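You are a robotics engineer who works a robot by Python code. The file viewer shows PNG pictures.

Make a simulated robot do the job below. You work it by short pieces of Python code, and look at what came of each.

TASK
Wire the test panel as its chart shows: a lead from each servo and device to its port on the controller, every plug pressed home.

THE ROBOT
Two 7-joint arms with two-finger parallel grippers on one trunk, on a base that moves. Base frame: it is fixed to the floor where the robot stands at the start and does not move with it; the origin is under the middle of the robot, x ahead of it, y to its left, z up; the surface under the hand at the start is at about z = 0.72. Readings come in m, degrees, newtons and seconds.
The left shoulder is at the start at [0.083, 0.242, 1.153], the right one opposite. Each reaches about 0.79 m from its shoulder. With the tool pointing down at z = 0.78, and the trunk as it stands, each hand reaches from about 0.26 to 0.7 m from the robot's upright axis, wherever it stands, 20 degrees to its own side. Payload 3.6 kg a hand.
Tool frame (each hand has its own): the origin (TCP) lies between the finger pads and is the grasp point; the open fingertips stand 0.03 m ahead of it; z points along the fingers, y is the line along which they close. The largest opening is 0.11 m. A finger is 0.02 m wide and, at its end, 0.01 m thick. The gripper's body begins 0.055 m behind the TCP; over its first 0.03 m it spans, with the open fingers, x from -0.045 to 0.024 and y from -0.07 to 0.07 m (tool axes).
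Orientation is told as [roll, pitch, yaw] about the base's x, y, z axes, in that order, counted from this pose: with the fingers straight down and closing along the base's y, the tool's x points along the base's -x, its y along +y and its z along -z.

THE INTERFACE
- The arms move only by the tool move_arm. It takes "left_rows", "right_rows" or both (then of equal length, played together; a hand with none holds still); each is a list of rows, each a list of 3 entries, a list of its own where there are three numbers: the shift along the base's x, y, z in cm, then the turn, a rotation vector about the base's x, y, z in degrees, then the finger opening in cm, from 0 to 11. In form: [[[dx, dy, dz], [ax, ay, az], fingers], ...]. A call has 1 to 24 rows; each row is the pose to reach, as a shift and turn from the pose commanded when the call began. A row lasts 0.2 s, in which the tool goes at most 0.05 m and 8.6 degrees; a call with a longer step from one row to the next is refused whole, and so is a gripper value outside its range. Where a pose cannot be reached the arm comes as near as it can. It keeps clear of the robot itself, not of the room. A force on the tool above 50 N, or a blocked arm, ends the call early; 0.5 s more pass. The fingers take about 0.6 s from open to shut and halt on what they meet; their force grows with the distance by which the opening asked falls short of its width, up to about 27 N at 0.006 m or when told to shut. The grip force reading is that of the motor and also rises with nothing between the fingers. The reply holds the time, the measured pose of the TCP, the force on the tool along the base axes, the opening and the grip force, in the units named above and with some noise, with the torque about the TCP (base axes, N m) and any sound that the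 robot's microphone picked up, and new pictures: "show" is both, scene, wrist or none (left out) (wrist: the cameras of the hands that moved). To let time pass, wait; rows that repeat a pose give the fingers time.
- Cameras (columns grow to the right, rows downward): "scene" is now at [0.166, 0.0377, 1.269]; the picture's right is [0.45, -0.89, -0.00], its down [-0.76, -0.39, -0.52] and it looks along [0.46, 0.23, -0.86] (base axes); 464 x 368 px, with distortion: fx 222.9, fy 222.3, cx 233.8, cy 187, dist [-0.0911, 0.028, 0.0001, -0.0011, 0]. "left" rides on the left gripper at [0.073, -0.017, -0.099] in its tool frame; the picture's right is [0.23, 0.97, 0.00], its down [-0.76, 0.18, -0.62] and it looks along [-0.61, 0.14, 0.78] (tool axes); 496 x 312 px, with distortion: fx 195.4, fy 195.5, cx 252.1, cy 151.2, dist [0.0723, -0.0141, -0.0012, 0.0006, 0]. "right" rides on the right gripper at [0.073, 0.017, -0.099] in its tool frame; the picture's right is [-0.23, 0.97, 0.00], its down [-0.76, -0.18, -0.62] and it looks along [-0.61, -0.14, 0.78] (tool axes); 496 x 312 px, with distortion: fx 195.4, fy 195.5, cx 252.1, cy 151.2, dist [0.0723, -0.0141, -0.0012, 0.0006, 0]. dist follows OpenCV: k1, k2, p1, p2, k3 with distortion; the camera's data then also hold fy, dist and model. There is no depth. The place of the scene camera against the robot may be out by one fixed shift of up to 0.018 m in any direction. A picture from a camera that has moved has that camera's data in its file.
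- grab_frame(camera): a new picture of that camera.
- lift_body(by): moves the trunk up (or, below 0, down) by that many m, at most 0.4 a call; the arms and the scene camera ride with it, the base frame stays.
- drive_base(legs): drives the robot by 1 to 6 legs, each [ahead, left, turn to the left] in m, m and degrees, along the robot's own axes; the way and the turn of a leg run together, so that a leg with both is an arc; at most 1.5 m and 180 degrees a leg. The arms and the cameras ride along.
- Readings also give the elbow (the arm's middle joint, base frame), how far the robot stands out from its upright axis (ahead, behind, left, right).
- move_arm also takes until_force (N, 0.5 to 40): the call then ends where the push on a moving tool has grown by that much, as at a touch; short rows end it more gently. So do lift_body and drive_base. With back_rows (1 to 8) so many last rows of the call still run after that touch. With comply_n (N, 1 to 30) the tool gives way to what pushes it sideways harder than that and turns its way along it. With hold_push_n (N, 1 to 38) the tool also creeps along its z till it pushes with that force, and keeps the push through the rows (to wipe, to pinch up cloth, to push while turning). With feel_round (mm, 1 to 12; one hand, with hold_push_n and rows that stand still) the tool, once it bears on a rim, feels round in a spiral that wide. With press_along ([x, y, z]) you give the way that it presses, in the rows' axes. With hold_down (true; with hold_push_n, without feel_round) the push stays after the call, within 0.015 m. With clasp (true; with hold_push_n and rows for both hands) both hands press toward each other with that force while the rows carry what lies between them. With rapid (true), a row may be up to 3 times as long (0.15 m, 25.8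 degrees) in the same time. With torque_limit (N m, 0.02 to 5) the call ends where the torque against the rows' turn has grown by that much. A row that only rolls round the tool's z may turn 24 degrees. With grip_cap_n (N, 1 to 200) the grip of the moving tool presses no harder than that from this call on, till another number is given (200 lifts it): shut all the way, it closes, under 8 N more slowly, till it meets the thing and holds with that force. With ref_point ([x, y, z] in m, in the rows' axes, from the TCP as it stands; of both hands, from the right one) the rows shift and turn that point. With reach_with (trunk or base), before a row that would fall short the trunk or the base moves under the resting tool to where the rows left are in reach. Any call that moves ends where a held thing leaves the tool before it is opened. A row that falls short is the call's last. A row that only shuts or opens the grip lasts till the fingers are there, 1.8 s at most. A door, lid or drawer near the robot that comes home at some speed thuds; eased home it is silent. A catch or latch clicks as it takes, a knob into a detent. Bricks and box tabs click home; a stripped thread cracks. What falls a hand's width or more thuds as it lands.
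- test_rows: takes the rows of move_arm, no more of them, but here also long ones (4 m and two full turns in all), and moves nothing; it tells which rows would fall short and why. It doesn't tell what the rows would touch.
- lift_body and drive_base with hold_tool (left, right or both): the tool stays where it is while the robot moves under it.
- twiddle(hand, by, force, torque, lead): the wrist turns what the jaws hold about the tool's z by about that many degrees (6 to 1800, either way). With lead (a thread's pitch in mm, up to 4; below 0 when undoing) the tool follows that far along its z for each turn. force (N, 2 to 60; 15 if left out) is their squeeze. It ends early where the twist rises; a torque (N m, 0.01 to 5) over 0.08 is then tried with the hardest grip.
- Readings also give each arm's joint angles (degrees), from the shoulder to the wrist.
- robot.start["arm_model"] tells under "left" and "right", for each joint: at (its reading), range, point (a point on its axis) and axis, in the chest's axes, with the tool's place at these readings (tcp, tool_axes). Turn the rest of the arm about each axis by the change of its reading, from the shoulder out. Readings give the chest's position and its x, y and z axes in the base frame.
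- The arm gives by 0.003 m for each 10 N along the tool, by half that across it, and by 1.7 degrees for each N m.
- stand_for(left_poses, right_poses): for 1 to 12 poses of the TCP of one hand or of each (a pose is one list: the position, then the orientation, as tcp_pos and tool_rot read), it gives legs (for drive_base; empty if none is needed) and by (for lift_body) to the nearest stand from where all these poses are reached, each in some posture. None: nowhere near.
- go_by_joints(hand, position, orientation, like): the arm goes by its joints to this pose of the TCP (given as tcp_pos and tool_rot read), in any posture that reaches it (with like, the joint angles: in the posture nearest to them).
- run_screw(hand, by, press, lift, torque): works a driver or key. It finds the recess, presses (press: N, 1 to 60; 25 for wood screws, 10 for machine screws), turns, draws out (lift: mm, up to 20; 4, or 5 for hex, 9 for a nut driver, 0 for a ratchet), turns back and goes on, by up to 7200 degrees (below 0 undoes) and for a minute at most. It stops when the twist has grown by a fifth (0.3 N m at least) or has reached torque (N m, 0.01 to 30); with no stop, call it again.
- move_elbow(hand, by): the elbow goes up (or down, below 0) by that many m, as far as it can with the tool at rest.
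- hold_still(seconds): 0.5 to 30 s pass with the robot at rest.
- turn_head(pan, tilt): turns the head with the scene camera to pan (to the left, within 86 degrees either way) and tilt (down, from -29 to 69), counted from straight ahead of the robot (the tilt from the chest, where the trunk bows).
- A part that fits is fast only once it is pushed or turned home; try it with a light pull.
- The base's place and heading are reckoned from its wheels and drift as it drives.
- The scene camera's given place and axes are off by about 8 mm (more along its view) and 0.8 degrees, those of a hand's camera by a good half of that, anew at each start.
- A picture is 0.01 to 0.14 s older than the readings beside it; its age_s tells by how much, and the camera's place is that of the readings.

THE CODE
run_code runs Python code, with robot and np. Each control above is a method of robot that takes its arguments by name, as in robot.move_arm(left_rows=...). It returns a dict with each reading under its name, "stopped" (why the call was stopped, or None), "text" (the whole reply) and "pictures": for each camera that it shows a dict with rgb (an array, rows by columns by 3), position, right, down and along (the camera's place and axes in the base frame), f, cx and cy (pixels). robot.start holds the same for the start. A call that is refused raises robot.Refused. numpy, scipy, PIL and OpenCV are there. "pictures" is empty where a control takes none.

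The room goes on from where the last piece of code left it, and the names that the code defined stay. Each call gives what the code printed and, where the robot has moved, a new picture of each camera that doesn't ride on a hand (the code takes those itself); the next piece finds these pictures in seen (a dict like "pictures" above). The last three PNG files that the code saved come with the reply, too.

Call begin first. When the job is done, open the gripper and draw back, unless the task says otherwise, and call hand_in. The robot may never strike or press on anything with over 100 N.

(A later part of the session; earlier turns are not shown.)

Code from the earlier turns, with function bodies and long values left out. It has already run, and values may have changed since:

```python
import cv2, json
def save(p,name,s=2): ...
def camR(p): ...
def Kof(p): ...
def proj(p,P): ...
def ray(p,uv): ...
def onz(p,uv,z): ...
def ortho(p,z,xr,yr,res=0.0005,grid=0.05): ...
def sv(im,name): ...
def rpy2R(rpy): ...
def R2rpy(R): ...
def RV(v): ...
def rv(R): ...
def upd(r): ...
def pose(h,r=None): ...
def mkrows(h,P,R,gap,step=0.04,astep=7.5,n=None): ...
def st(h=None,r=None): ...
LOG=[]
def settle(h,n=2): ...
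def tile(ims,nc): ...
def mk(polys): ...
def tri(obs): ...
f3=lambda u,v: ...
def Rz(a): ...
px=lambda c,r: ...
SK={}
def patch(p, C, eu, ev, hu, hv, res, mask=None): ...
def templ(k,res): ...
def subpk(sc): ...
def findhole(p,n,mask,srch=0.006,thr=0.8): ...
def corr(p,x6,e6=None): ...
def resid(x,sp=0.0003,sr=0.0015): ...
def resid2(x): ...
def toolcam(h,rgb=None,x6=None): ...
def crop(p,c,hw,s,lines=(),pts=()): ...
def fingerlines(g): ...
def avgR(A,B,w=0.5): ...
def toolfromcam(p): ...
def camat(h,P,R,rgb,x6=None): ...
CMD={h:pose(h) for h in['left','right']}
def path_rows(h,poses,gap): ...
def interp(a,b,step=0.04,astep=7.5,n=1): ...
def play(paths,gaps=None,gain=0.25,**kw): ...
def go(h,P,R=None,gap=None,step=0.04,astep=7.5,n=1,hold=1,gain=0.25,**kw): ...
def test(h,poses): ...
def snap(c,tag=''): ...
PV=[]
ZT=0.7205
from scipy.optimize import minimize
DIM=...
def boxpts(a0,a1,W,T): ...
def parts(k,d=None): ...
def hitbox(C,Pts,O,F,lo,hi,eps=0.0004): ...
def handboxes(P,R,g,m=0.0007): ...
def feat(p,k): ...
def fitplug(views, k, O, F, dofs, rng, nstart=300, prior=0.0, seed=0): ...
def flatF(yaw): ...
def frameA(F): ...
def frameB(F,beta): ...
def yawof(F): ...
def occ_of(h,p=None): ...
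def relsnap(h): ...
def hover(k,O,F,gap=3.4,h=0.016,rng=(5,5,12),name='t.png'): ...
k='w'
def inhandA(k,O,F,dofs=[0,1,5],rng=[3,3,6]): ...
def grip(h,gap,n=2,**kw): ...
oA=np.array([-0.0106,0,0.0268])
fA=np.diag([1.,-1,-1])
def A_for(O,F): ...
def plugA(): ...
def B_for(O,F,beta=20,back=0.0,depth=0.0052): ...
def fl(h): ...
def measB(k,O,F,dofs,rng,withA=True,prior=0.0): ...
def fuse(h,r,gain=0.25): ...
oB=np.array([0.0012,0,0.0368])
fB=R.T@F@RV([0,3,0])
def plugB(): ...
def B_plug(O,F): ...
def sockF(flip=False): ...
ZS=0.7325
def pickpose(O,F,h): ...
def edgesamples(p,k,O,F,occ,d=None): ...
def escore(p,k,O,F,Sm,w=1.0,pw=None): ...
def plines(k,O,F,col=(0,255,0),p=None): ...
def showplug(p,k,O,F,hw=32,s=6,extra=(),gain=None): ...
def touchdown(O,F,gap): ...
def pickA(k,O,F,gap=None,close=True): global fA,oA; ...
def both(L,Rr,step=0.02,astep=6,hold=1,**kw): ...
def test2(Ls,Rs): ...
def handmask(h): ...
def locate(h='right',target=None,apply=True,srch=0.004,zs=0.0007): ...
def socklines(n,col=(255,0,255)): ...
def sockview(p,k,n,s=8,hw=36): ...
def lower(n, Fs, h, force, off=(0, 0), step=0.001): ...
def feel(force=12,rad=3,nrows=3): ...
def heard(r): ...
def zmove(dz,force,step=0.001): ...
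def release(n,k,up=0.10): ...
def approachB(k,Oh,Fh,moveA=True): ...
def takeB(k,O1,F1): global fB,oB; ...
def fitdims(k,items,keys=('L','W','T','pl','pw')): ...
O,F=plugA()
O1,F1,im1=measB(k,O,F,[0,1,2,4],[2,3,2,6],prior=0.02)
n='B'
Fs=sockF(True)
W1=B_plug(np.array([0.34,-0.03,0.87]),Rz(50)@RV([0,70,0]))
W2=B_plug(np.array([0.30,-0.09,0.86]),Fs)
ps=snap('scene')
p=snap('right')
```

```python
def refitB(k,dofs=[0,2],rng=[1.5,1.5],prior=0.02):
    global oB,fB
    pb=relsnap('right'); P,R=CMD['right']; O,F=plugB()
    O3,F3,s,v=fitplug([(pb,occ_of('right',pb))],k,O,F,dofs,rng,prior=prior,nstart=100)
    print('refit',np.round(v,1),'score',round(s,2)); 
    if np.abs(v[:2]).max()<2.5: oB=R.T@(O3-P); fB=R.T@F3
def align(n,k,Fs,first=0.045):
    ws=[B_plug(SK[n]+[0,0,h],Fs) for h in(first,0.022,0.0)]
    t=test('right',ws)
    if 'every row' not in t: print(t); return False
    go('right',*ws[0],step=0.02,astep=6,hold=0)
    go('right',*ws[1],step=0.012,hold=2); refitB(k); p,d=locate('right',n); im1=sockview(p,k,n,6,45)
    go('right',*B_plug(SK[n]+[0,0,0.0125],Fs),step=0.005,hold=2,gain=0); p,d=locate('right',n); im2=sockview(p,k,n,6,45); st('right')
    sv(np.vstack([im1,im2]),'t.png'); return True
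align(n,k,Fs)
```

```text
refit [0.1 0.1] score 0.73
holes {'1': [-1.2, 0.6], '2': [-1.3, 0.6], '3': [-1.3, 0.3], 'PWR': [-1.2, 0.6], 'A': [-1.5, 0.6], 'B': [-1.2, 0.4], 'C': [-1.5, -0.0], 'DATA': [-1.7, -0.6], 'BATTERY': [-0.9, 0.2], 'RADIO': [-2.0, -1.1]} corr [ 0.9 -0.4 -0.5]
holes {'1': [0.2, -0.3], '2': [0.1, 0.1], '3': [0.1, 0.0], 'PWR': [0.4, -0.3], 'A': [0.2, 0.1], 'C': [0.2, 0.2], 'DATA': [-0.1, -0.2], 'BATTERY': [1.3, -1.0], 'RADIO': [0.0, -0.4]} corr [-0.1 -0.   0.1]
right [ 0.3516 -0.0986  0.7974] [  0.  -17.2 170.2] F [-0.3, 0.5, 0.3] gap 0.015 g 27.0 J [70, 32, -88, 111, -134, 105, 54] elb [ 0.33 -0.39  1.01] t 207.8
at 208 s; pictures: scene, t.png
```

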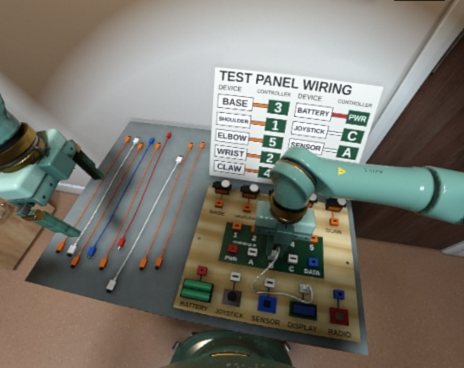

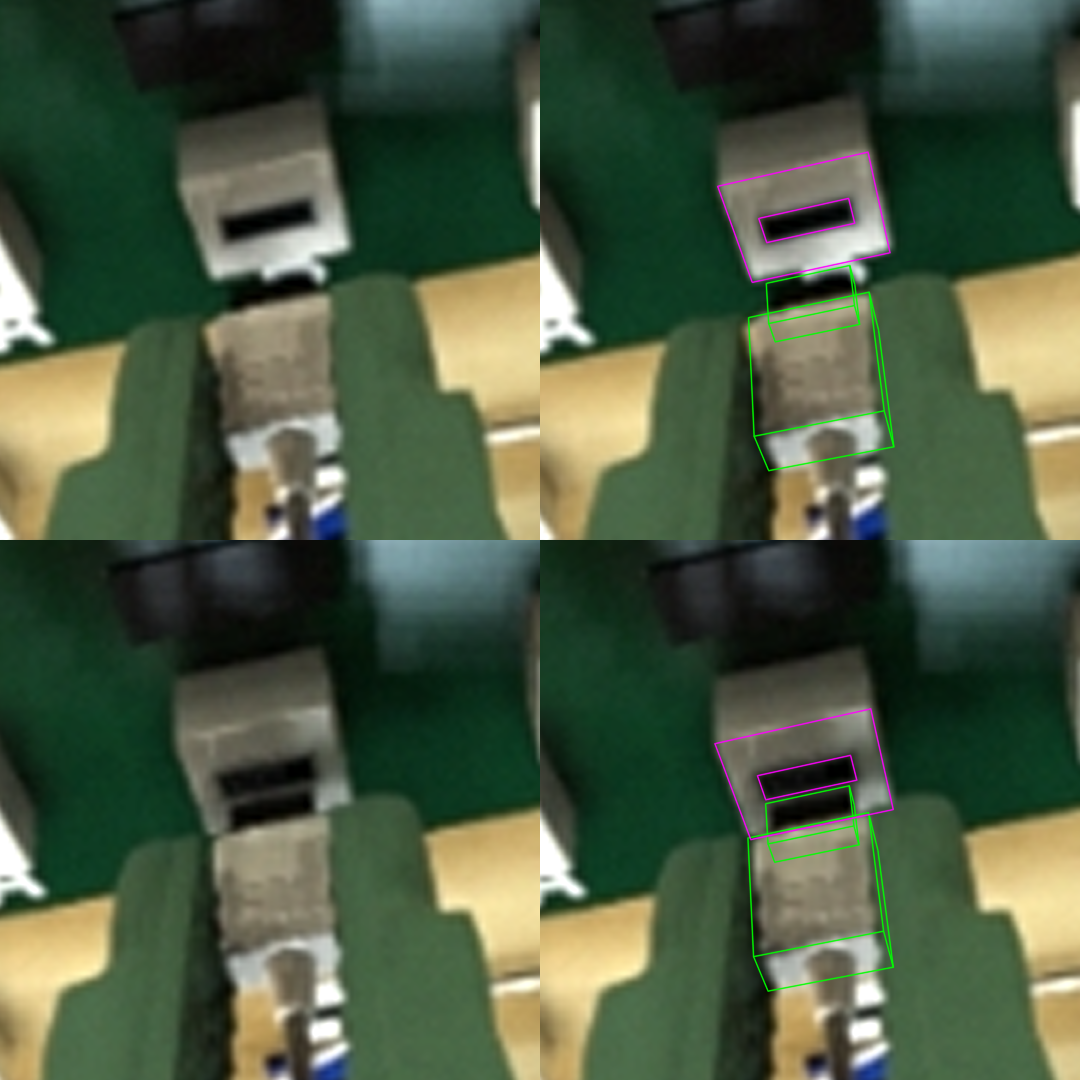

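```python
def press(n,k,Fs,force=12):
    r=lower(n,Fs,-0.003,3); snapd=bool(heard(r)); print(heard(r))
    p=relsnap('right'); im1=sockview(p,k,n,6,45)
    r=feel(force,3); snapd|=any('snap' in l or 'click' in l for l in heard(r))
    h=(plugB()[0][2]-SK[n][2])*1000; print('face over socket',round(h,1),'snap',snapd)
    ok=False
    if h<2.5:
        r=zmove(-0.006,10); snapd|=bool(heard(r)); z0=r['right_tcp_pos'][2]
        r=zmove(0.005,3.5); ok=bool(r['stopped']) and r['right_tcp_pos'][2]-z0<0.0015
    if ok: CMD['right']=(B_plug(SK[n],Fs)[0],CMD['right'][1])
    p=relsnap('right'); im2=sockview(p,k,n,6,45); sv(np.vstack([im1,im2]),'t.png')
    print('HOME' if ok and snapd else 'NOT SURE'); return ok and snapd
ok=press(n,k,Fs)
if ok:
    im=release(n,k); sv(im,'r.png')
    go('right',[0.38,-0.30,0.93],rpy2R([0,0,-100])); st()
    ps=snap('scene'); sv(crop(ps,(260,260),(150,105),4.5),'s.png')
```

```text
STOPPED stopped in row 6 (right hand): the force on the tool changed by as much as was asked; the commanded pose now lies on the row's line, as far along as the tool got
height of face over socket 9.9 meas 10.4 F [2.2, -0.5, -0.6] []
[]
moved [ 0.5  1.8 -8. ] turn [0.  1.1 0.2] F [1.4, -0.5, 1.6] t 212.6
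['the right tool went since the first touch: [0.0012, -0.0001, -0.0045]', 'heard: snap', 'stopped in row 3 (right hand): it sank and bears again, or is held from two sides; the commanded pose is now the measured one']
face over socket 1.9 snap True
dz asked -6.0 went -0.1 stopped F [-0.4, -0.4, 2.1] []
dz asked 5.0 went 0.2 stopped F [-1.4, 0.4, 2.1] []
HOME
right [ 0.3537 -0.0978  0.7865] [  0.3 -18.2 170.3] F [-0.6, 0.0, -0.9] gap 0.0301 g 0.1 J [70, 32, -88, 108, -134, 104, 53] elb [ 0.33 -0.38  1.01] t 216.4 
left [0.3798 0.2687 0.9509] [  0.  -10.2 -90. ] F [-0.8, -0.1, -0.3] gap 0.1096 g 0.1 J [63, 69, -51, 131, 126, -114, 5] elb [0.2  0.53 1.08] t 225.2 
right [ 0.3804 -0.2981  0.9315] [ -0.1  -0.8 -99.8] F [0.4, -0.8, -0.9] gap 0.0301 g 0.0 J [102, 72, -99, 131, -126, 103, -53] elb [ 0.21 -0.53  1.15] t 225.2
at 225 s; pictures: scene, t.png, r.png, s.png
```

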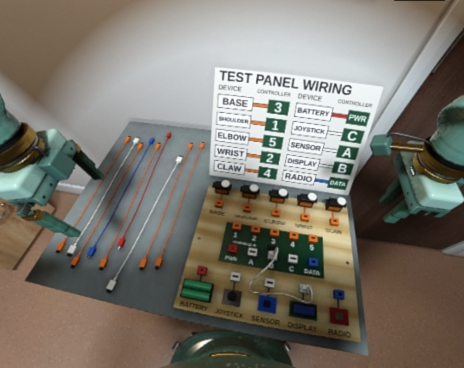

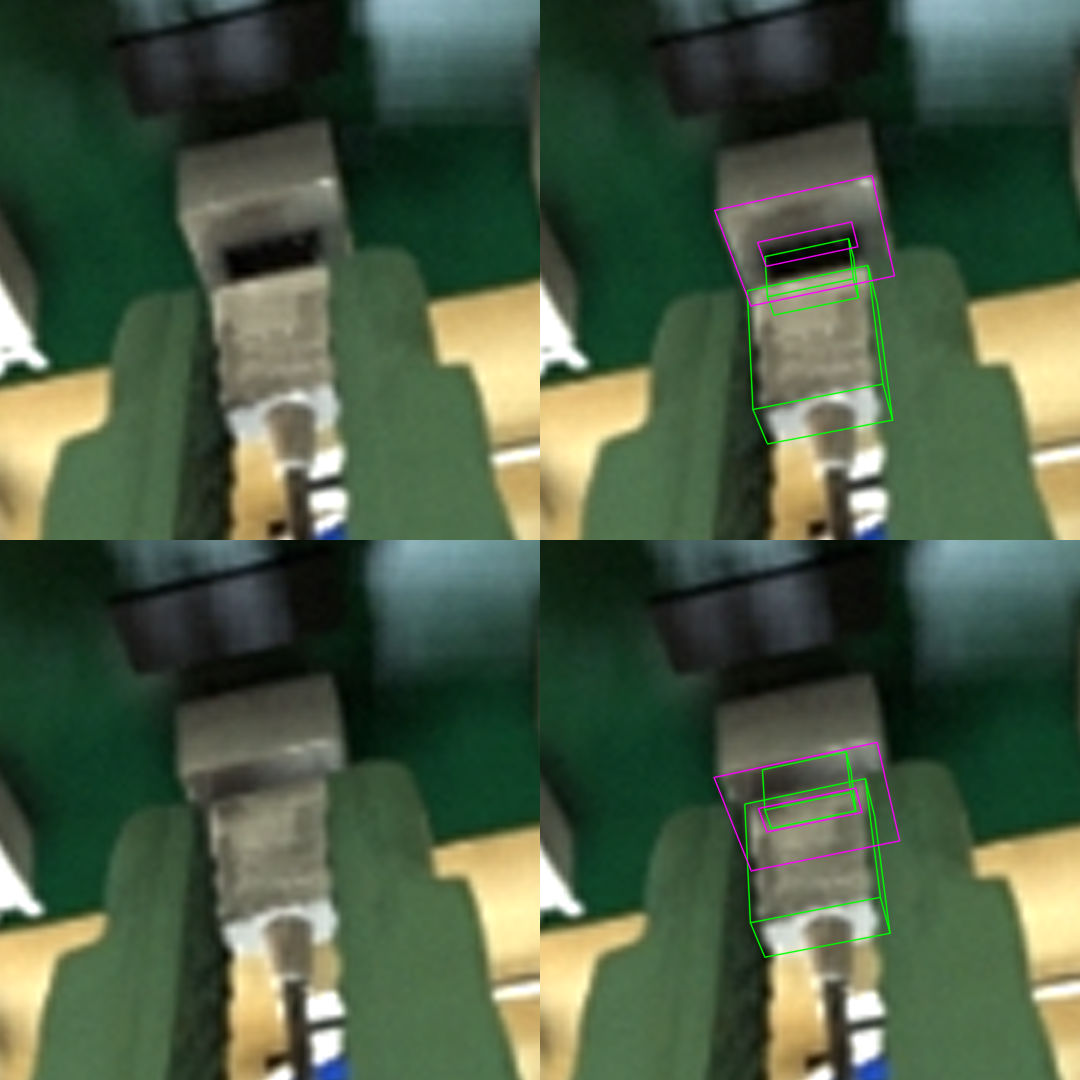

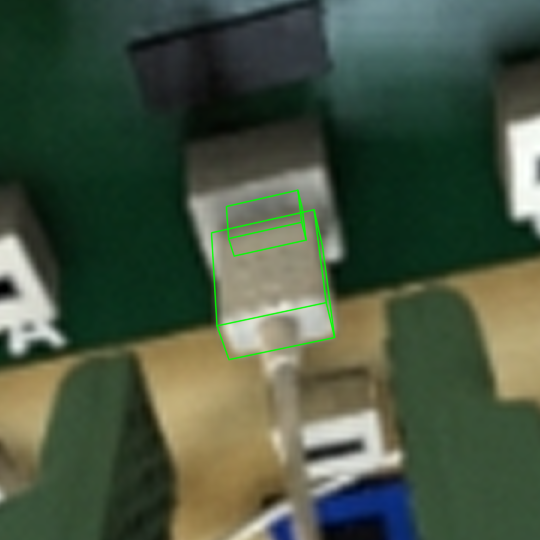

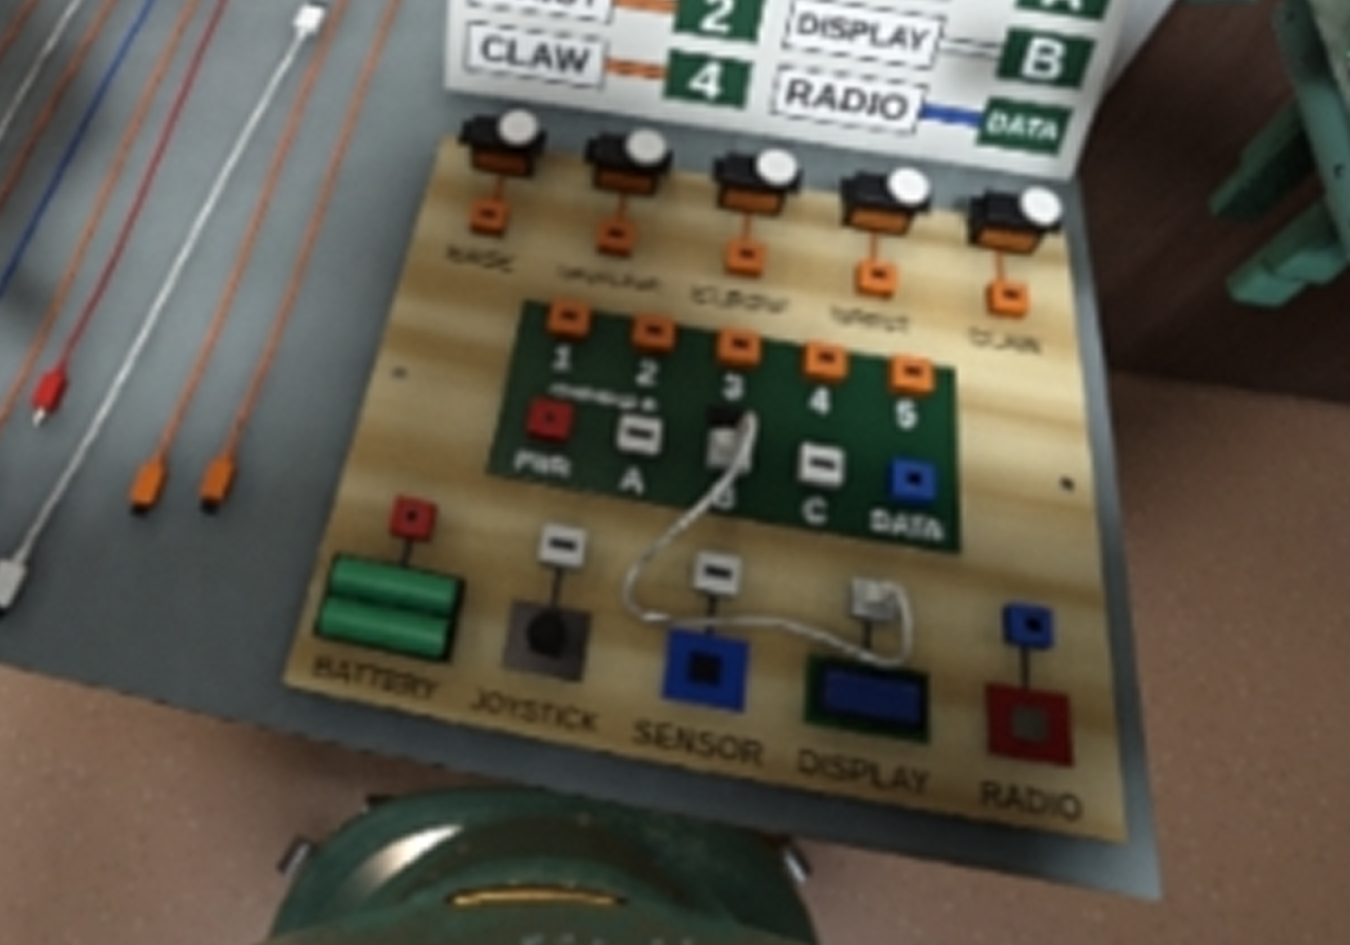

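```python
def moveA(P,R,gap=None,**kw):
    ps=interp(CMD['left'],(P,R),0.15,25); t=test('left',ps)
    if 'every row' not in t: print(t); raise RuntimeError('left short')
    return go('left',P,R,gap=gap,**kw)
def moveB(P,R,gap=None,**kw):
    ps=interp(CMD['right'],(P,R),0.15,25); t=test('right',ps)
    if 'every row' not in t: print(t); raise RuntimeError('right short')
    return go('right',P,R,gap=gap,**kw)
def pick(k,xy,yaw,zs=ZT,rng=(5,5,12),gap=None):
    global ZS
    ZS=zs; O=np.array([xy[0],xy[1],ZS+DIM[k]['T']/2]); F=flatF(yaw)
    moveA(*pickpose(O,F,0.05),gap=3.4,hold=0)
    O,F=hover(k,O,F,h=0.018,rng=rng,name='r.png')
    return pickA(k,O,F,gap)
k='o'
res=pick(k,(0.322,0.178),170)
```

```text
plug [0.3236 0.1788 0.724 ] 167.8 score 0.45 shift [-1.5 -0.8 -2.2]
STOPPED stopped in row 9 (left hand): the force on the tool changed by as much as was asked; the commanded pose now lies on the row's line, as far along as the tool got
touch at 0.7202 [-0.7, 1.3, 2.6]
score 0.43 shift [ 0.3  1.2 -1.4] in tool [-10.7  -1.   27.5] [-0.   0.  -1.4]
left [0.3138 0.1801 0.7515] [  0.1  -0.1 -12.1] F [0.2, -0.3, -0.5] gap 0.0118 g 27.4 J [46, 48, -76, 128, 80, -108, 98] elb [0.23 0.46 0.97] t 232.8
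at 233 s; pictures: scene, r.png, t.png
```

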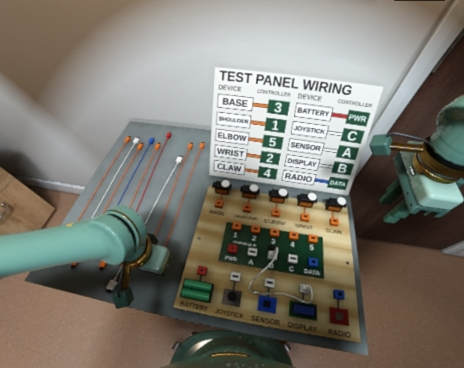

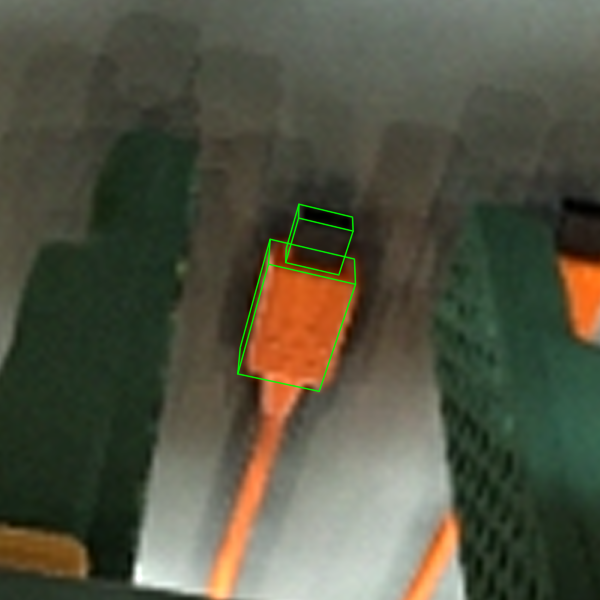

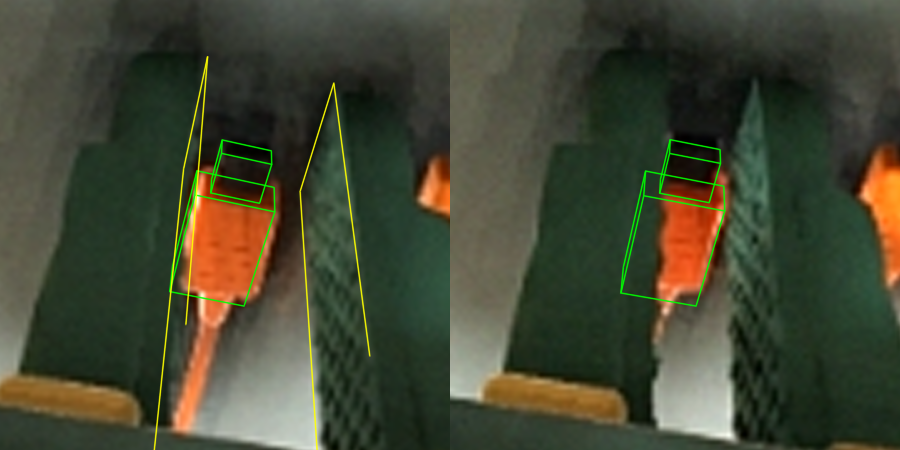

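```python
BLADE={'w':0.0106,'o':0.0067,'b':0.006,'r':0.0042}
def closeA(k):
    global oA
    for i in range(3):
        r=grip('left',0,3); g=r['left_finger_gap']
        if g<DIM[k]['W']-0.003: break
        grip('left',DIM[k]['W']*100+0.7,2); P,R=CMD['left']; go('left',P+R[:,0]*0.0016,gain=0,hold=2); oA[0]=-0.0110
    return g
def pickA(k,O,F,gap=None):
    global oA,fA
    gap=gap or DIM[k]['pw']*100+1.3
    if not touchdown(O,F,gap): return None
    ims=[]
    for i in range(3):
        O,F,im=inhandA(k,O,F,rng=[2.5,2.5,5]); ims.append(im)
        P,R=CMD['left']; o=R.T@(O-P)
        if abs(o[0]+PO)<0.0007 and abs(o[1])<0.0013: break
        if np.linalg.norm(o[:2]+[PO,0])>0.005: print('far off'); sv(np.hstack(ims),'t.png'); return None
        if i<2: go('left',*pickpose(O,F,0.001),gain=0,hold=2)
    oA=np.array([o[0]+0.0004,0,0.0292-DIM[k]['T']/2-0.0003]); fA=np.diag([1.,-1,-1])
    g=closeA(k); p=relsnap('left'); ims.append(showplug(p,k,*plugA(),45,5))
    sv(tile(ims,len(ims)),'t.png'); return abs(g-BLADE[k])<0.0015
PO=0.0118
def pickpose(O,F,h):
    R=frameA(flatF(yawof(F))); P=O+flatF(yawof(F))[:,0]*PO; P[2]=ZS+0.03+h; return P,R
grip('left',2.1,2); P,R=CMD['left']; go('left',P+R[:,0]*0.0018,gain=0,hold=2)
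O,F=res; O,F,im1=inhandA(k,O,F,rng=[2.5,2.5,5]); oA[0]=-0.0112
closeA(k); p=relsnap('left'); sv(np.hstack([im1,showplug(p,k,*plugA(),45,5)]),'t.png')
```

```text
left [0.3132 0.18   0.7521] [  0.1  -0.1 -12.1] F [-0.2, 0.5, -0.9] gap 0.0208 g 0.0 J [46, 48, -76, 128, 80, -108, 98] elb [0.23 0.46 0.97] t 233.6 
score 0.41 shift [-0.5  0.1  0.1] in tool [-12.9  -1.1  27.5] [-0.   0.  -1.3]
left [0.3132 0.1811 0.7513] [  0.1  -0.1 -12.1] F [-1.0, 0.0, 0.2] gap 0.0068 g 27.1 J [46, 48, -76, 128, 79, -108, 98] elb [0.22 0.46 0.97] t 235.4
at 235 s; pictures: scene, t.png
```

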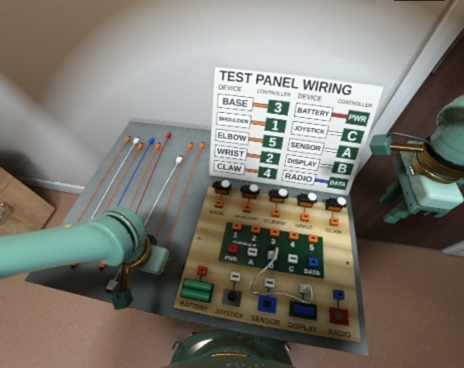

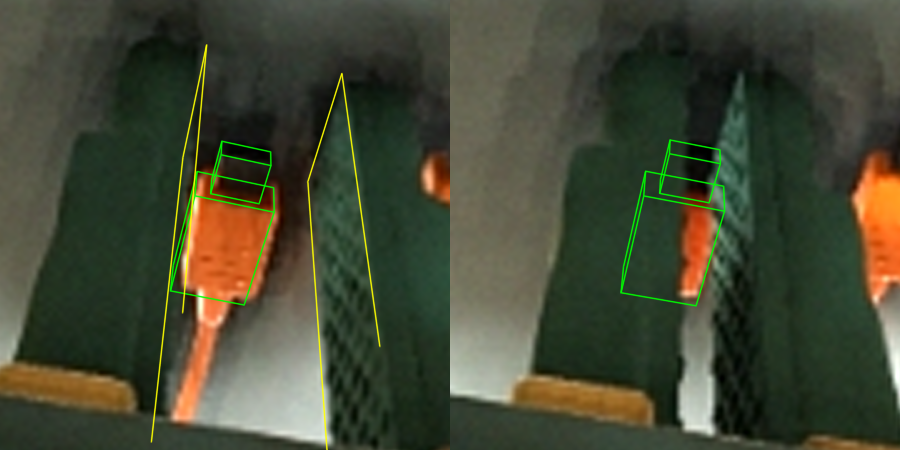

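```python
pdbg=LOG[-2]
def liftA(dz=0.09):
    P,R=CMD['left']; go('left',P+[0,0,0.03],step=0.01,hold=0,gain=0); go('left',P+[0.005,0,dz],step=0.02,hold=0)
liftA()
moveB([0.37,-0.12,0.97],rpy2R([0,40,-85]),gap=3.6,hold=0)
res=approachB(k,np.array([0.34,0.15,0.88]),Rz(105)@RV([0,15,0])); st()
fb,fp=feat(pdbg,'o')
f=lambda a:cv2.resize(np.clip((a[95:155,222:282]-a[95:155,222:282].min())/np.ptp(a[95:155,222:282])*255,0,255).astype(np.uint8),None,fx=8,fy=8,interpolation=cv2.INTER_NEAREST)
im=np.asarray(pdbg['rgb']).astype(np.float32); print(im[125,252],im[125,265],im[105,255],fb[95:155,222:282].max())
sv(np.hstack([f(fb),f(fp),f(im[...,0]-im[...,1])]),'r.png')
```

```text
score 0.49 shift [-0.4 -0.4  0.2 -3.3] in tool [ 2.4  0.4 55.4] [ 0.  -3.4  0. ]
left [0.3362 0.1666 0.9014] [  0.2 -15.3 -74.7] F [-0.6, -0.1, -0.7] gap 0.0068 g 27.1 J [57, 56, -59, 143, 104, -108, 38] elb [0.23 0.48 1.02] t 245.2 
right [0.3527 0.1044 0.9118] [ -0.2  54.6 -75. ] F [0.0, 0.3, -0.5] gap 0.0358 g 0.0 J [74, 22, -87, 111, -105, 48, -40] elb [ 0.36 -0.33  1.02] t 245.2 
[8. 8. 8.] [7. 9. 6.] [23. 25. 22.] 1.1000202
at 245 s; pictures: scene, t.png, r.png
```

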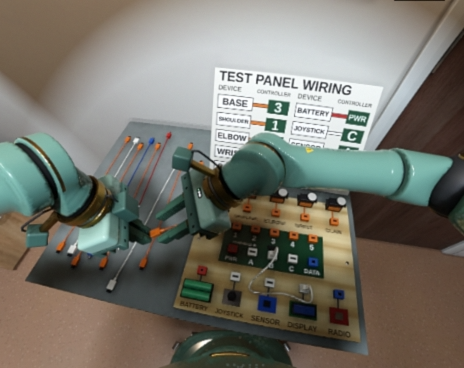

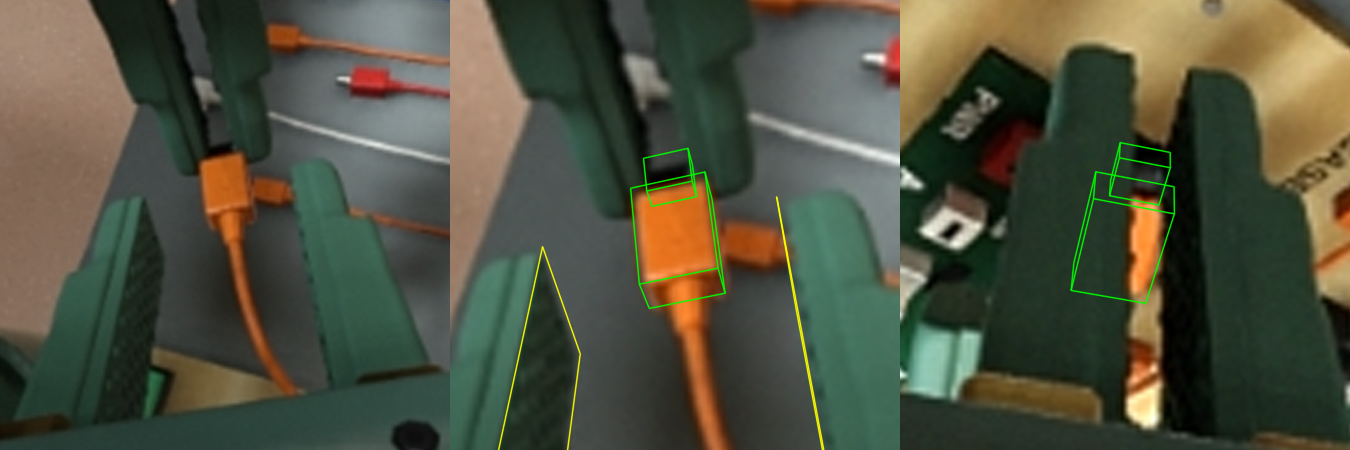

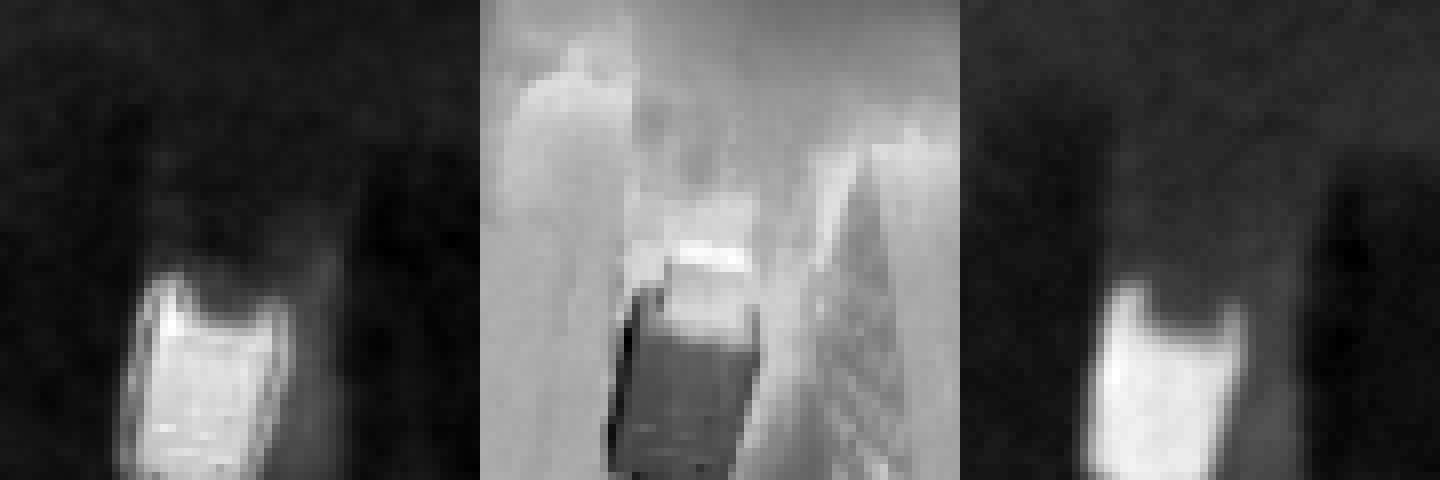

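```python
def prepfeat(p,k,O):
    im=cv2.GaussianBlur(np.asarray(p['rgb']).astype(np.float32),(0,0),0.5); R_,G_,B_=im[...,0],im[...,1],im[...,2]
    c=np.clip(proj(p,O)[0],[15,15],[480,296]).astype(int); sl=(slice(c[1]-14,c[1]+14),slice(c[0]-14,c[0]+14))
    Y=0.3*R_+0.59*G_+0.11*B_; lum=np.log(Y+20); nm=lambda a:a/max(np.percentile(a[sl],88),8)
    f={'o':lambda:nm(R_-0.7*G_-0.3*B_),'r':lambda:nm(R_-G_),'b':lambda:nm(B_-0.5*R_-0.5*G_),'w':lambda:0.5*nm(im.min(2))+0.5*np.log(im.min(2)+20)}[k]()
    p['feat'+k]=(f,-lum if k in'ow' else lum)
_fitplug=fitplug
def fitplug(views,k,O,F,*a,**kw):
    for p,_ in views: prepfeat(p,k,O-F[:,0]*0.01)
    return _fitplug(views,k,O,F,*a,**kw)
q=camat('left',np.zeros(3),np.eye(3),pdbg['rgb']); o,f,s,v=fitplug([(q,handboxes(np.zeros(3),np.eye(3),0.0208))],k,np.array([-0.012,0,0.0258]),np.diag([1.,-1,-1]),[0,1,5],[2.5,2.5,5]); print(o,s,v)
imd=showplug(q,k,o,f,28.125,8)
O,F=plugA(); O1,F1,im1=measB(k,O,F,[0,1,2,4],[2,3,2,6],prior=0.02); sv(np.hstack([imd,im1]),'r.png')
print(takeB(k,O1,F1)); st()
```

```text
[-0.01156023 -0.00076047  0.0258    ] 0.503613905775547 [ 0.44019096  0.84293435 -0.59059623]
score 0.5 shift [-0.5 -0.4 -1.   2. ] in tool [ 0.5  0.4 55.9] [0.  1.9 0. ]
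score 0.52 shift [ 0.2  0.9 -0.4] in tool [ 1.7 -0.9 40. ] [0. 2. 0.]
right [0.3489 0.1197 0.8956] [ -0.1  54.6 -75. ] F [0.4, -0.5, 0.4] gap 0.0119 g 27.3 J [73, 19, -88, 108, -107, 46, -39] elb [ 0.35 -0.32  1.01] t 247.8 
left [0.3361 0.167  0.9014] [  0.1 -15.2 -74.7] F [0.0, -0.1, -0.4] gap 0.0499 g 0.1 J [57, 56, -59, 143, 104, -108, 38] elb [0.23 0.48 1.02] t 248.8 
in B [ 2.5 -0.  36.4] beta 17.5 score 0.57
!! left off by [  7.8 -19.   -9.8] [-0.2  0.5 -0.3] ['left hand out of reach, approached as far as the arm can: row 2 (row 2: joint 4 at its end (1 is at the shoulder); short by 0.008 m and 0.0 degrees)']
True
left [0.3339 0.1833 0.913 ] [ -0.5 -15.1 -75.1] F [-0.4, 0.2, 0.9] gap 0.0499 g 0.1 J [57, 60, -57, 144, 107, -106, 34] elb [0.23 0.5  1.04] t 249.6 
right [0.3487 0.1196 0.8959] [ -0.1  54.6 -75. ] F [0.4, 0.1, 0.1] gap 0.0118 g 26.9 J [73, 19, -88, 109, -107, 46, -39] elb [ 0.35 -0.32  1.01] t 249.6
at 250 s; pictures: scene, r.png, t.png
```

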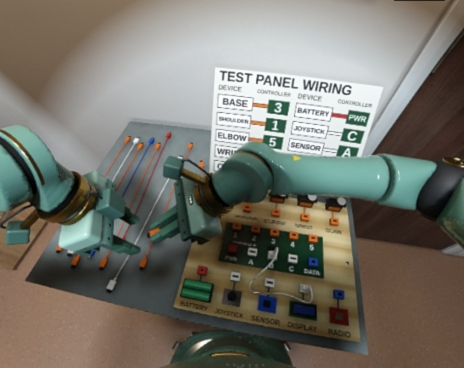

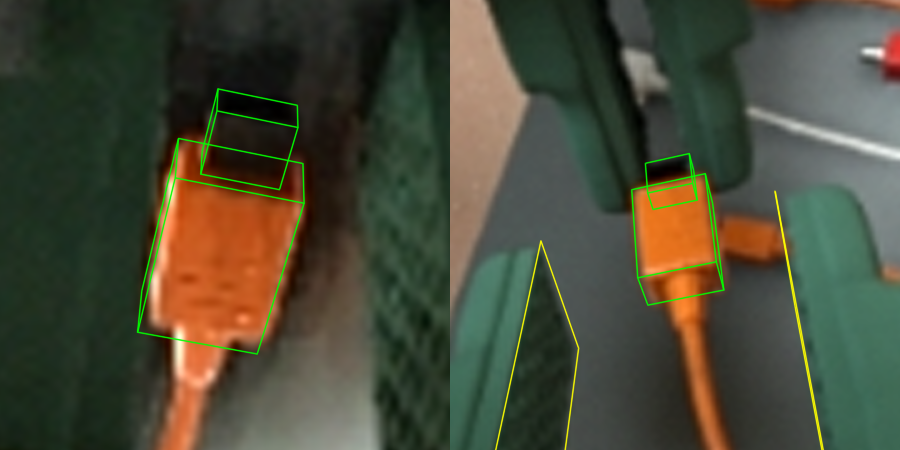

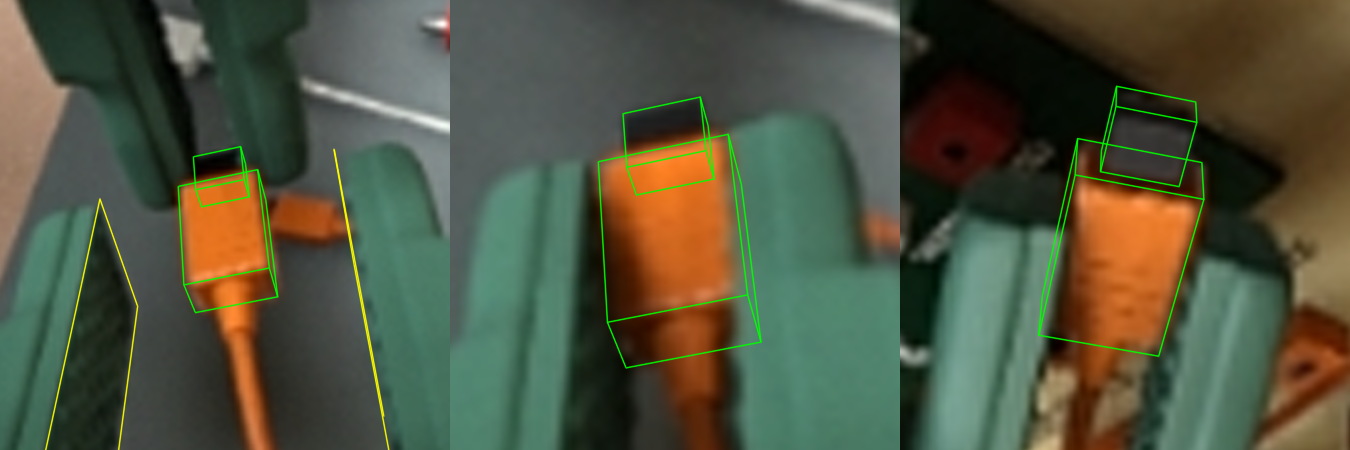

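```python
P,R=CMD['left']; moveA(P+[0.03,0.06,-0.0],R,hold=0)
moveA([0.55,0.27,0.88],rpy2R([0,0,-110]),gap=8)
tgt=B_plug(np.array([0.31,0.15,0.88]),Rz(140)@RV([0,45,0])); print(test('right',[tgt]))
moveB(*tgt,step=0.015,astep=5)
moveA([0.62,0.20,0.85],rpy2R([0,0,-120])); st()
p=snap('left'); sv(crop(p,(252,110),(200,110),3.5),'l.png')
```

```text
every row is in reach
left [0.6198 0.2018 0.8489] [   0.     0.3 -120. ] F [0.7, -0.5, 0.1] gap 0.0794 g 0.1 J [72, 19, -53, 60, 94, -120, -50] elb [0.36 0.32 1.02] t 255.8 
right [0.3256 0.1392 0.9108] [ -0.3  27.2 -40.2] F [0.2, 0.0, 0.1] gap 0.0118 g 26.8 J [95, -2, -98, 94, -96, 76, -71] elb [ 0.39 -0.2   1.12] t 255.8
at 256 s; pictures: scene, l.png
```

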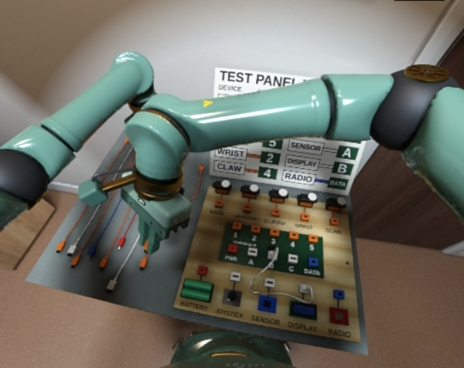

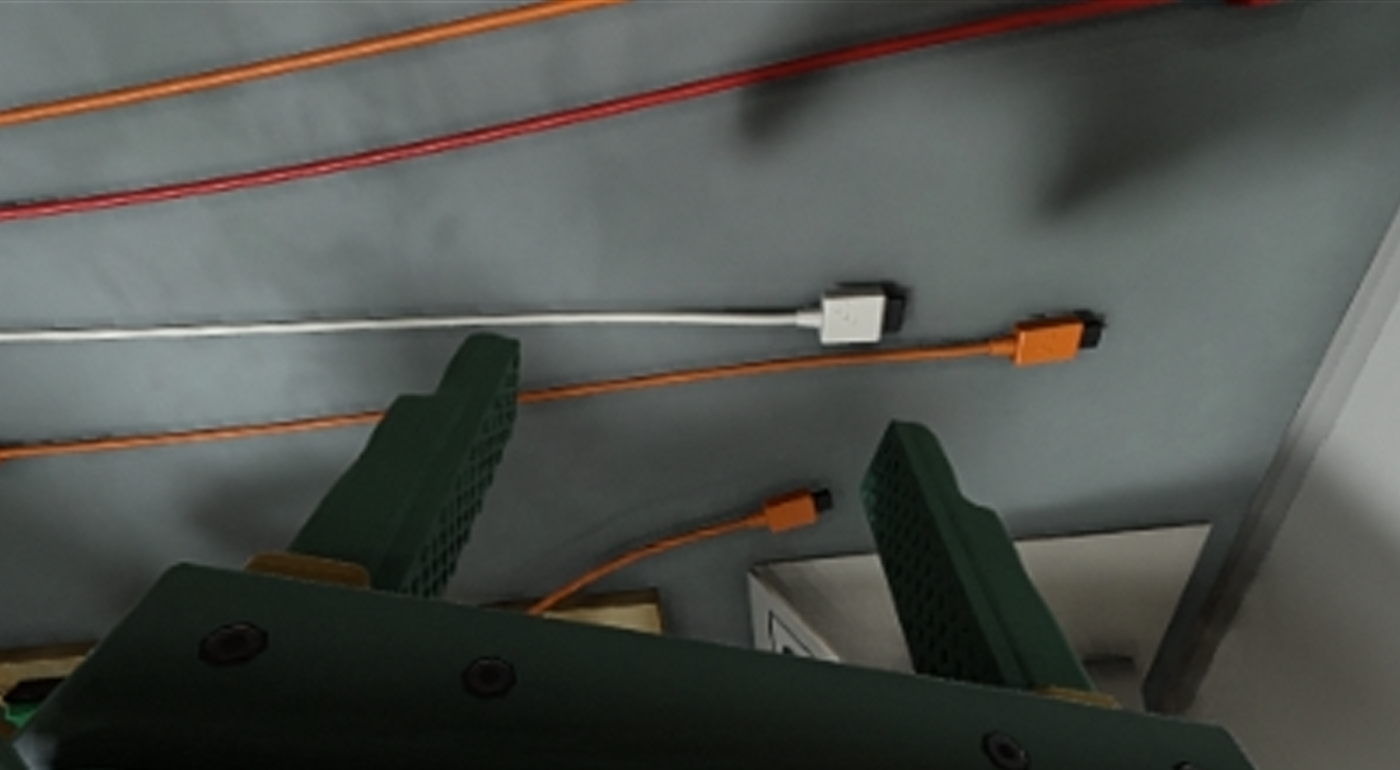

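```python
moveA([0.55,0.27,0.86],rpy2R([0,0,-110]))
Fd=Rz(140)@RV([0,30,0])
moveB(*B_plug(np.array([0.31,0.16,1.03]),Fd),step=0.012,astep=4)
p=snap('left'); im1=crop(p,(252,130),(200,70),3)
moveB(*B_plug(np.array([0.30,0.15,0.86]),Fd),step=0.012,astep=4); st()
p=snap('left'); sv(np.vstack([im1,crop(p,(252,130),(200,70),3)]),'l.png')
```

```text
left [0.5499 0.2711 0.8595] [   0.2    0.  -109.6] F [1.0, -0.3, 0.1] gap 0.0794 g 0.0 J [64, 39, -53, 87, 105, -124, -30] elb [0.3  0.42 1.01] t 263.7 
right [0.3219 0.1322 0.8859] [  0.1  42.1 -39.8] F [1.0, -0.3, 0.1] gap 0.0118 g 27.6 J [84, 4, -94, 91, -90, 72, -83] elb [ 0.39 -0.23  1.06] t 263.7
at 264 s; pictures: scene, l.png
```

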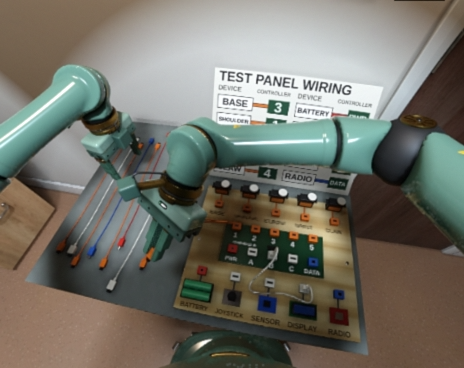

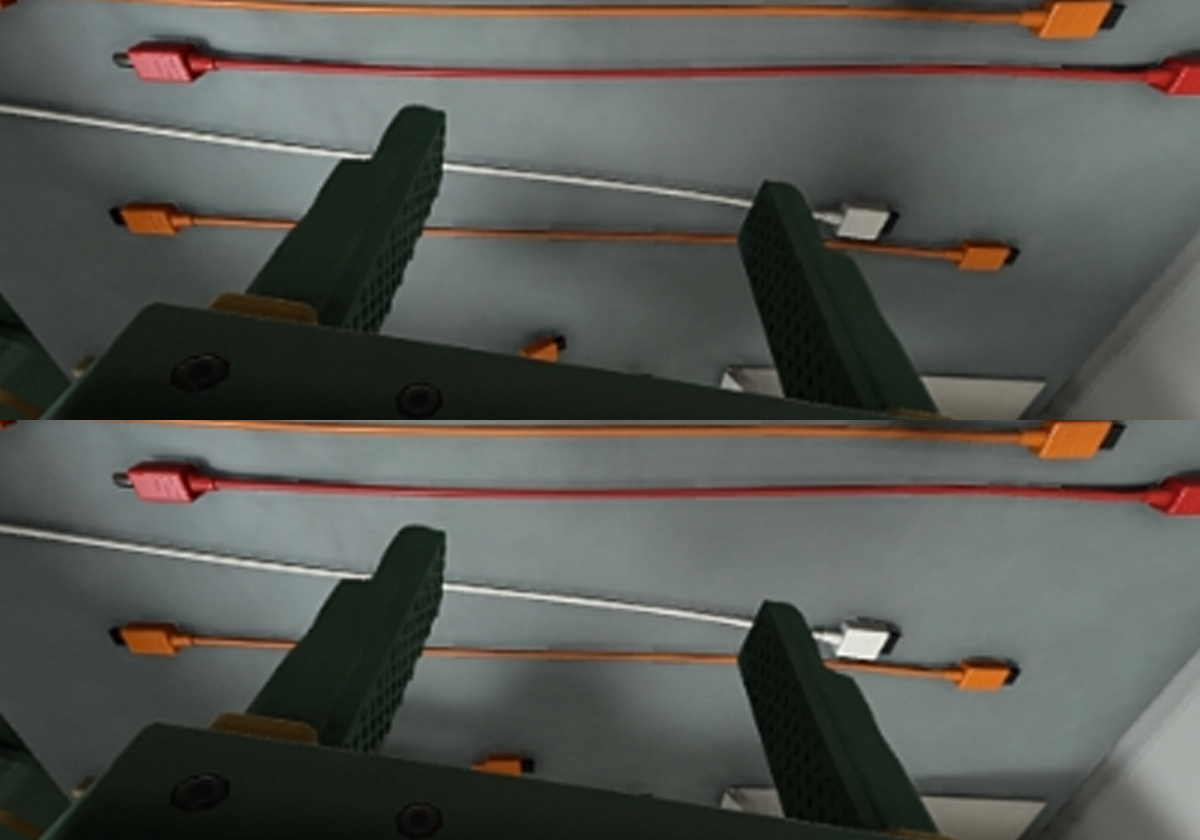

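```python
O=onz(p,[(52+522/3,60+(765-420)/3)],ZT+0.005)[0]; print(O)
moveB(*B_plug(np.array([0.31,0.09,0.85]),Rz(150)@RV([0,65,0])),step=0.012,astep=4)
moveA([O[0]+0.01,O[1]+0.02,0.83],rpy2R([0,0,-170]),gap=6); st()
p=snap('left'); sv(crop(p,(252,110),(130,100),4),'l.png')
```

```text
[0.48438971 0.10774023 0.7255    ]
left [0.4933 0.127  0.8289] [-1.000e-01  1.000e-01 -1.701e+02] F [-0.1, 0.9, -0.1] gap 0.0595 g 0.1 J [60, 25, -58, 96, 101, -129, -67] elb [0.31 0.35 0.97] t 269.1 
right [0.3157 0.0867 0.8842] [  0.1   7.6 -29.8] F [-0.4, -0.1, 0.5] gap 0.0118 g 26.8 J [104, -3, -107, 105, -108, 79, -66] elb [ 0.4  -0.2   1.16] t 269.1
at 269 s; pictures: scene, l.png
```

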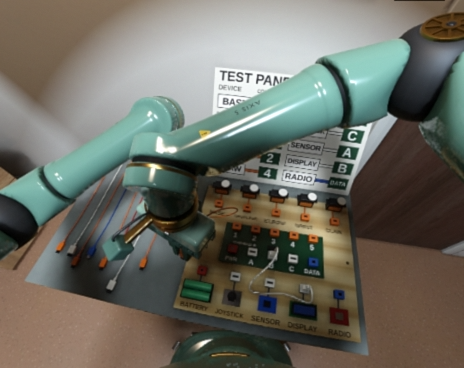

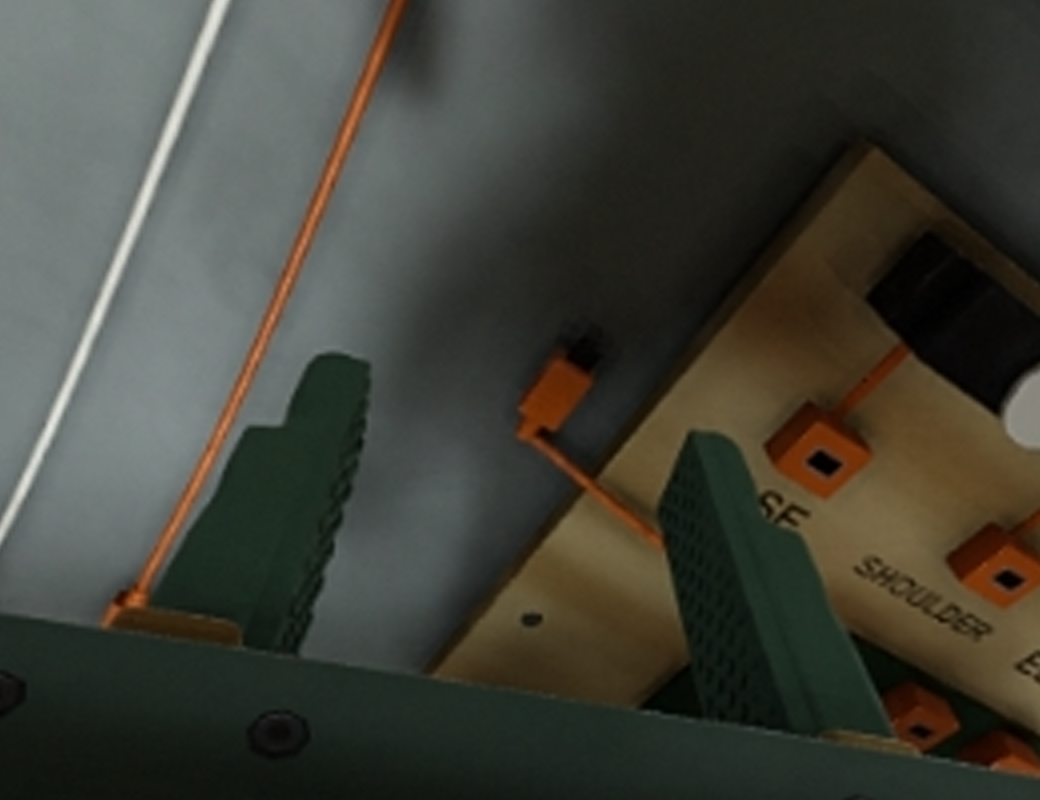

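```python
def fromcrop(p,c,hw,s,uv,z): return onz(p,[(c[0]-hw[0]+uv[0]/s,c[1]-hw[1]+uv[1]/s)],z)[0]
def guess(p,c,hw,s,front,rear,z):
    a=fromcrop(p,c,hw,s,front,z); b=fromcrop(p,c,hw,s,rear,z); yaw=np.degrees(np.arctan2(*(a-b)[[1,0]])); print(np.round(a,4),round(yaw,1),round(np.linalg.norm(a-b)*1000,1)); return a[:2],yaw
xy,yaw=guess(p,(252,110),(130,100),4,(577,368),(535,420),ZT+0.007)
ZS=ZT; O=np.array([*xy,ZS+0.0035]); F=flatF(yaw)
moveA(*pickpose(O,F,0.045),gap=3.4,hold=0)
O,F=hover(k,O,F,h=0.02,rng=(5,5,12)); st()
```

```text
[0.4823 0.1057 0.7275] -12.7 19.9
plug [0.4821 0.1085 0.724 ] -12.2 score 0.59 shift [-0.7  2.6  0.5]
left [0.4938 0.1021 0.7702] [ 2.000e-01 -1.000e-01  1.674e+02] F [0.6, 0.7, 0.5] gap 0.0334 g 0.1 J [53, 18, -57, 88, 87, -122, -98] elb [0.3  0.32 0.94] t 271.0 
right [0.3157 0.0867 0.8842] [  0.1   7.6 -29.8] F [0.3, 0.1, 0.3] gap 0.0118 g 27.2 J [104, -3, -107, 105, -108, 79, -66] elb [ 0.4  -0.2   1.16] t 271.0
at 271 s; pictures: scene, t.png
```

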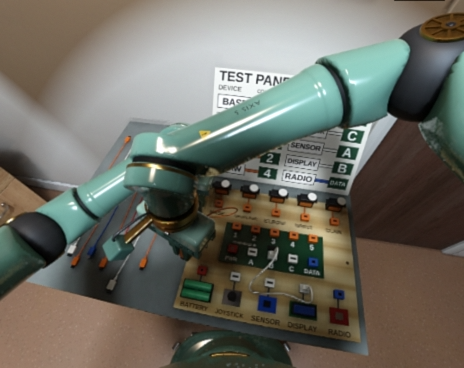

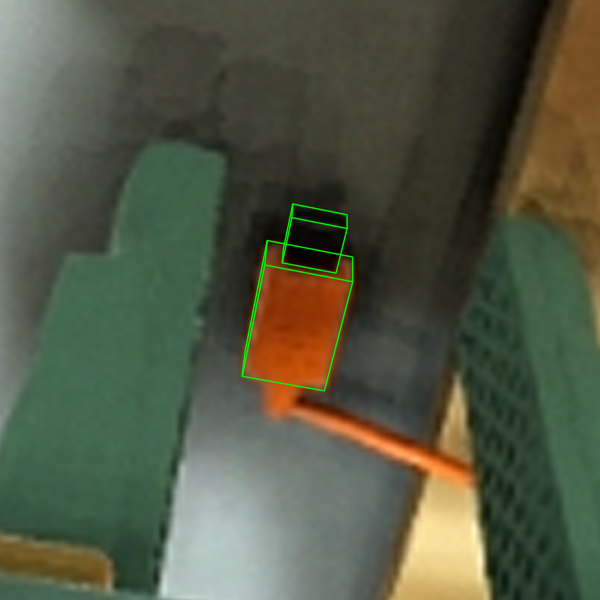

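```python
ok=pickA(k,O,F); print(ok)
if ok:
    liftA(0.10); st()
    ps=snap('scene')
```

```text
STOPPED stopped in row 8 (left hand): the force on the tool changed by as much as was asked; the commanded pose now lies on the row's line, as far along as the tool got
touch at 0.7196 [-0.1, 0.2, -0.7]
score 0.52 shift [ 0.  -1.2  0. ] in tool [-11.8   1.2  27.5] [0. 0. 0.]
left [0.4934 0.1057 0.7513] [  0.2   0.  167.9] F [0.0, 0.6, 0.0] gap 0.007 g 26.8 J [51, 18, -57, 86, 83, -118, -101] elb [0.3  0.31 0.93] t 275.4 
True
left [0.5003 0.1067 0.8521] [  0.2   0.  167.9] F [-0.4, -0.1, 0.9] gap 0.007 g 26.9 J [63, 22, -59, 95, 105, -133, -85] elb [0.33 0.34 0.98] t 278.0 
right [0.3157 0.0867 0.8841] [  0.1   7.6 -29.8] F [-0.6, -0.4, -0.3] gap 0.0118 g 26.6 J [104, -3, -107, 105, -108, 79, -66] elb [ 0.4  -0.2   1.16] t 278.0
at 278 s; pictures: scene, t.png
```

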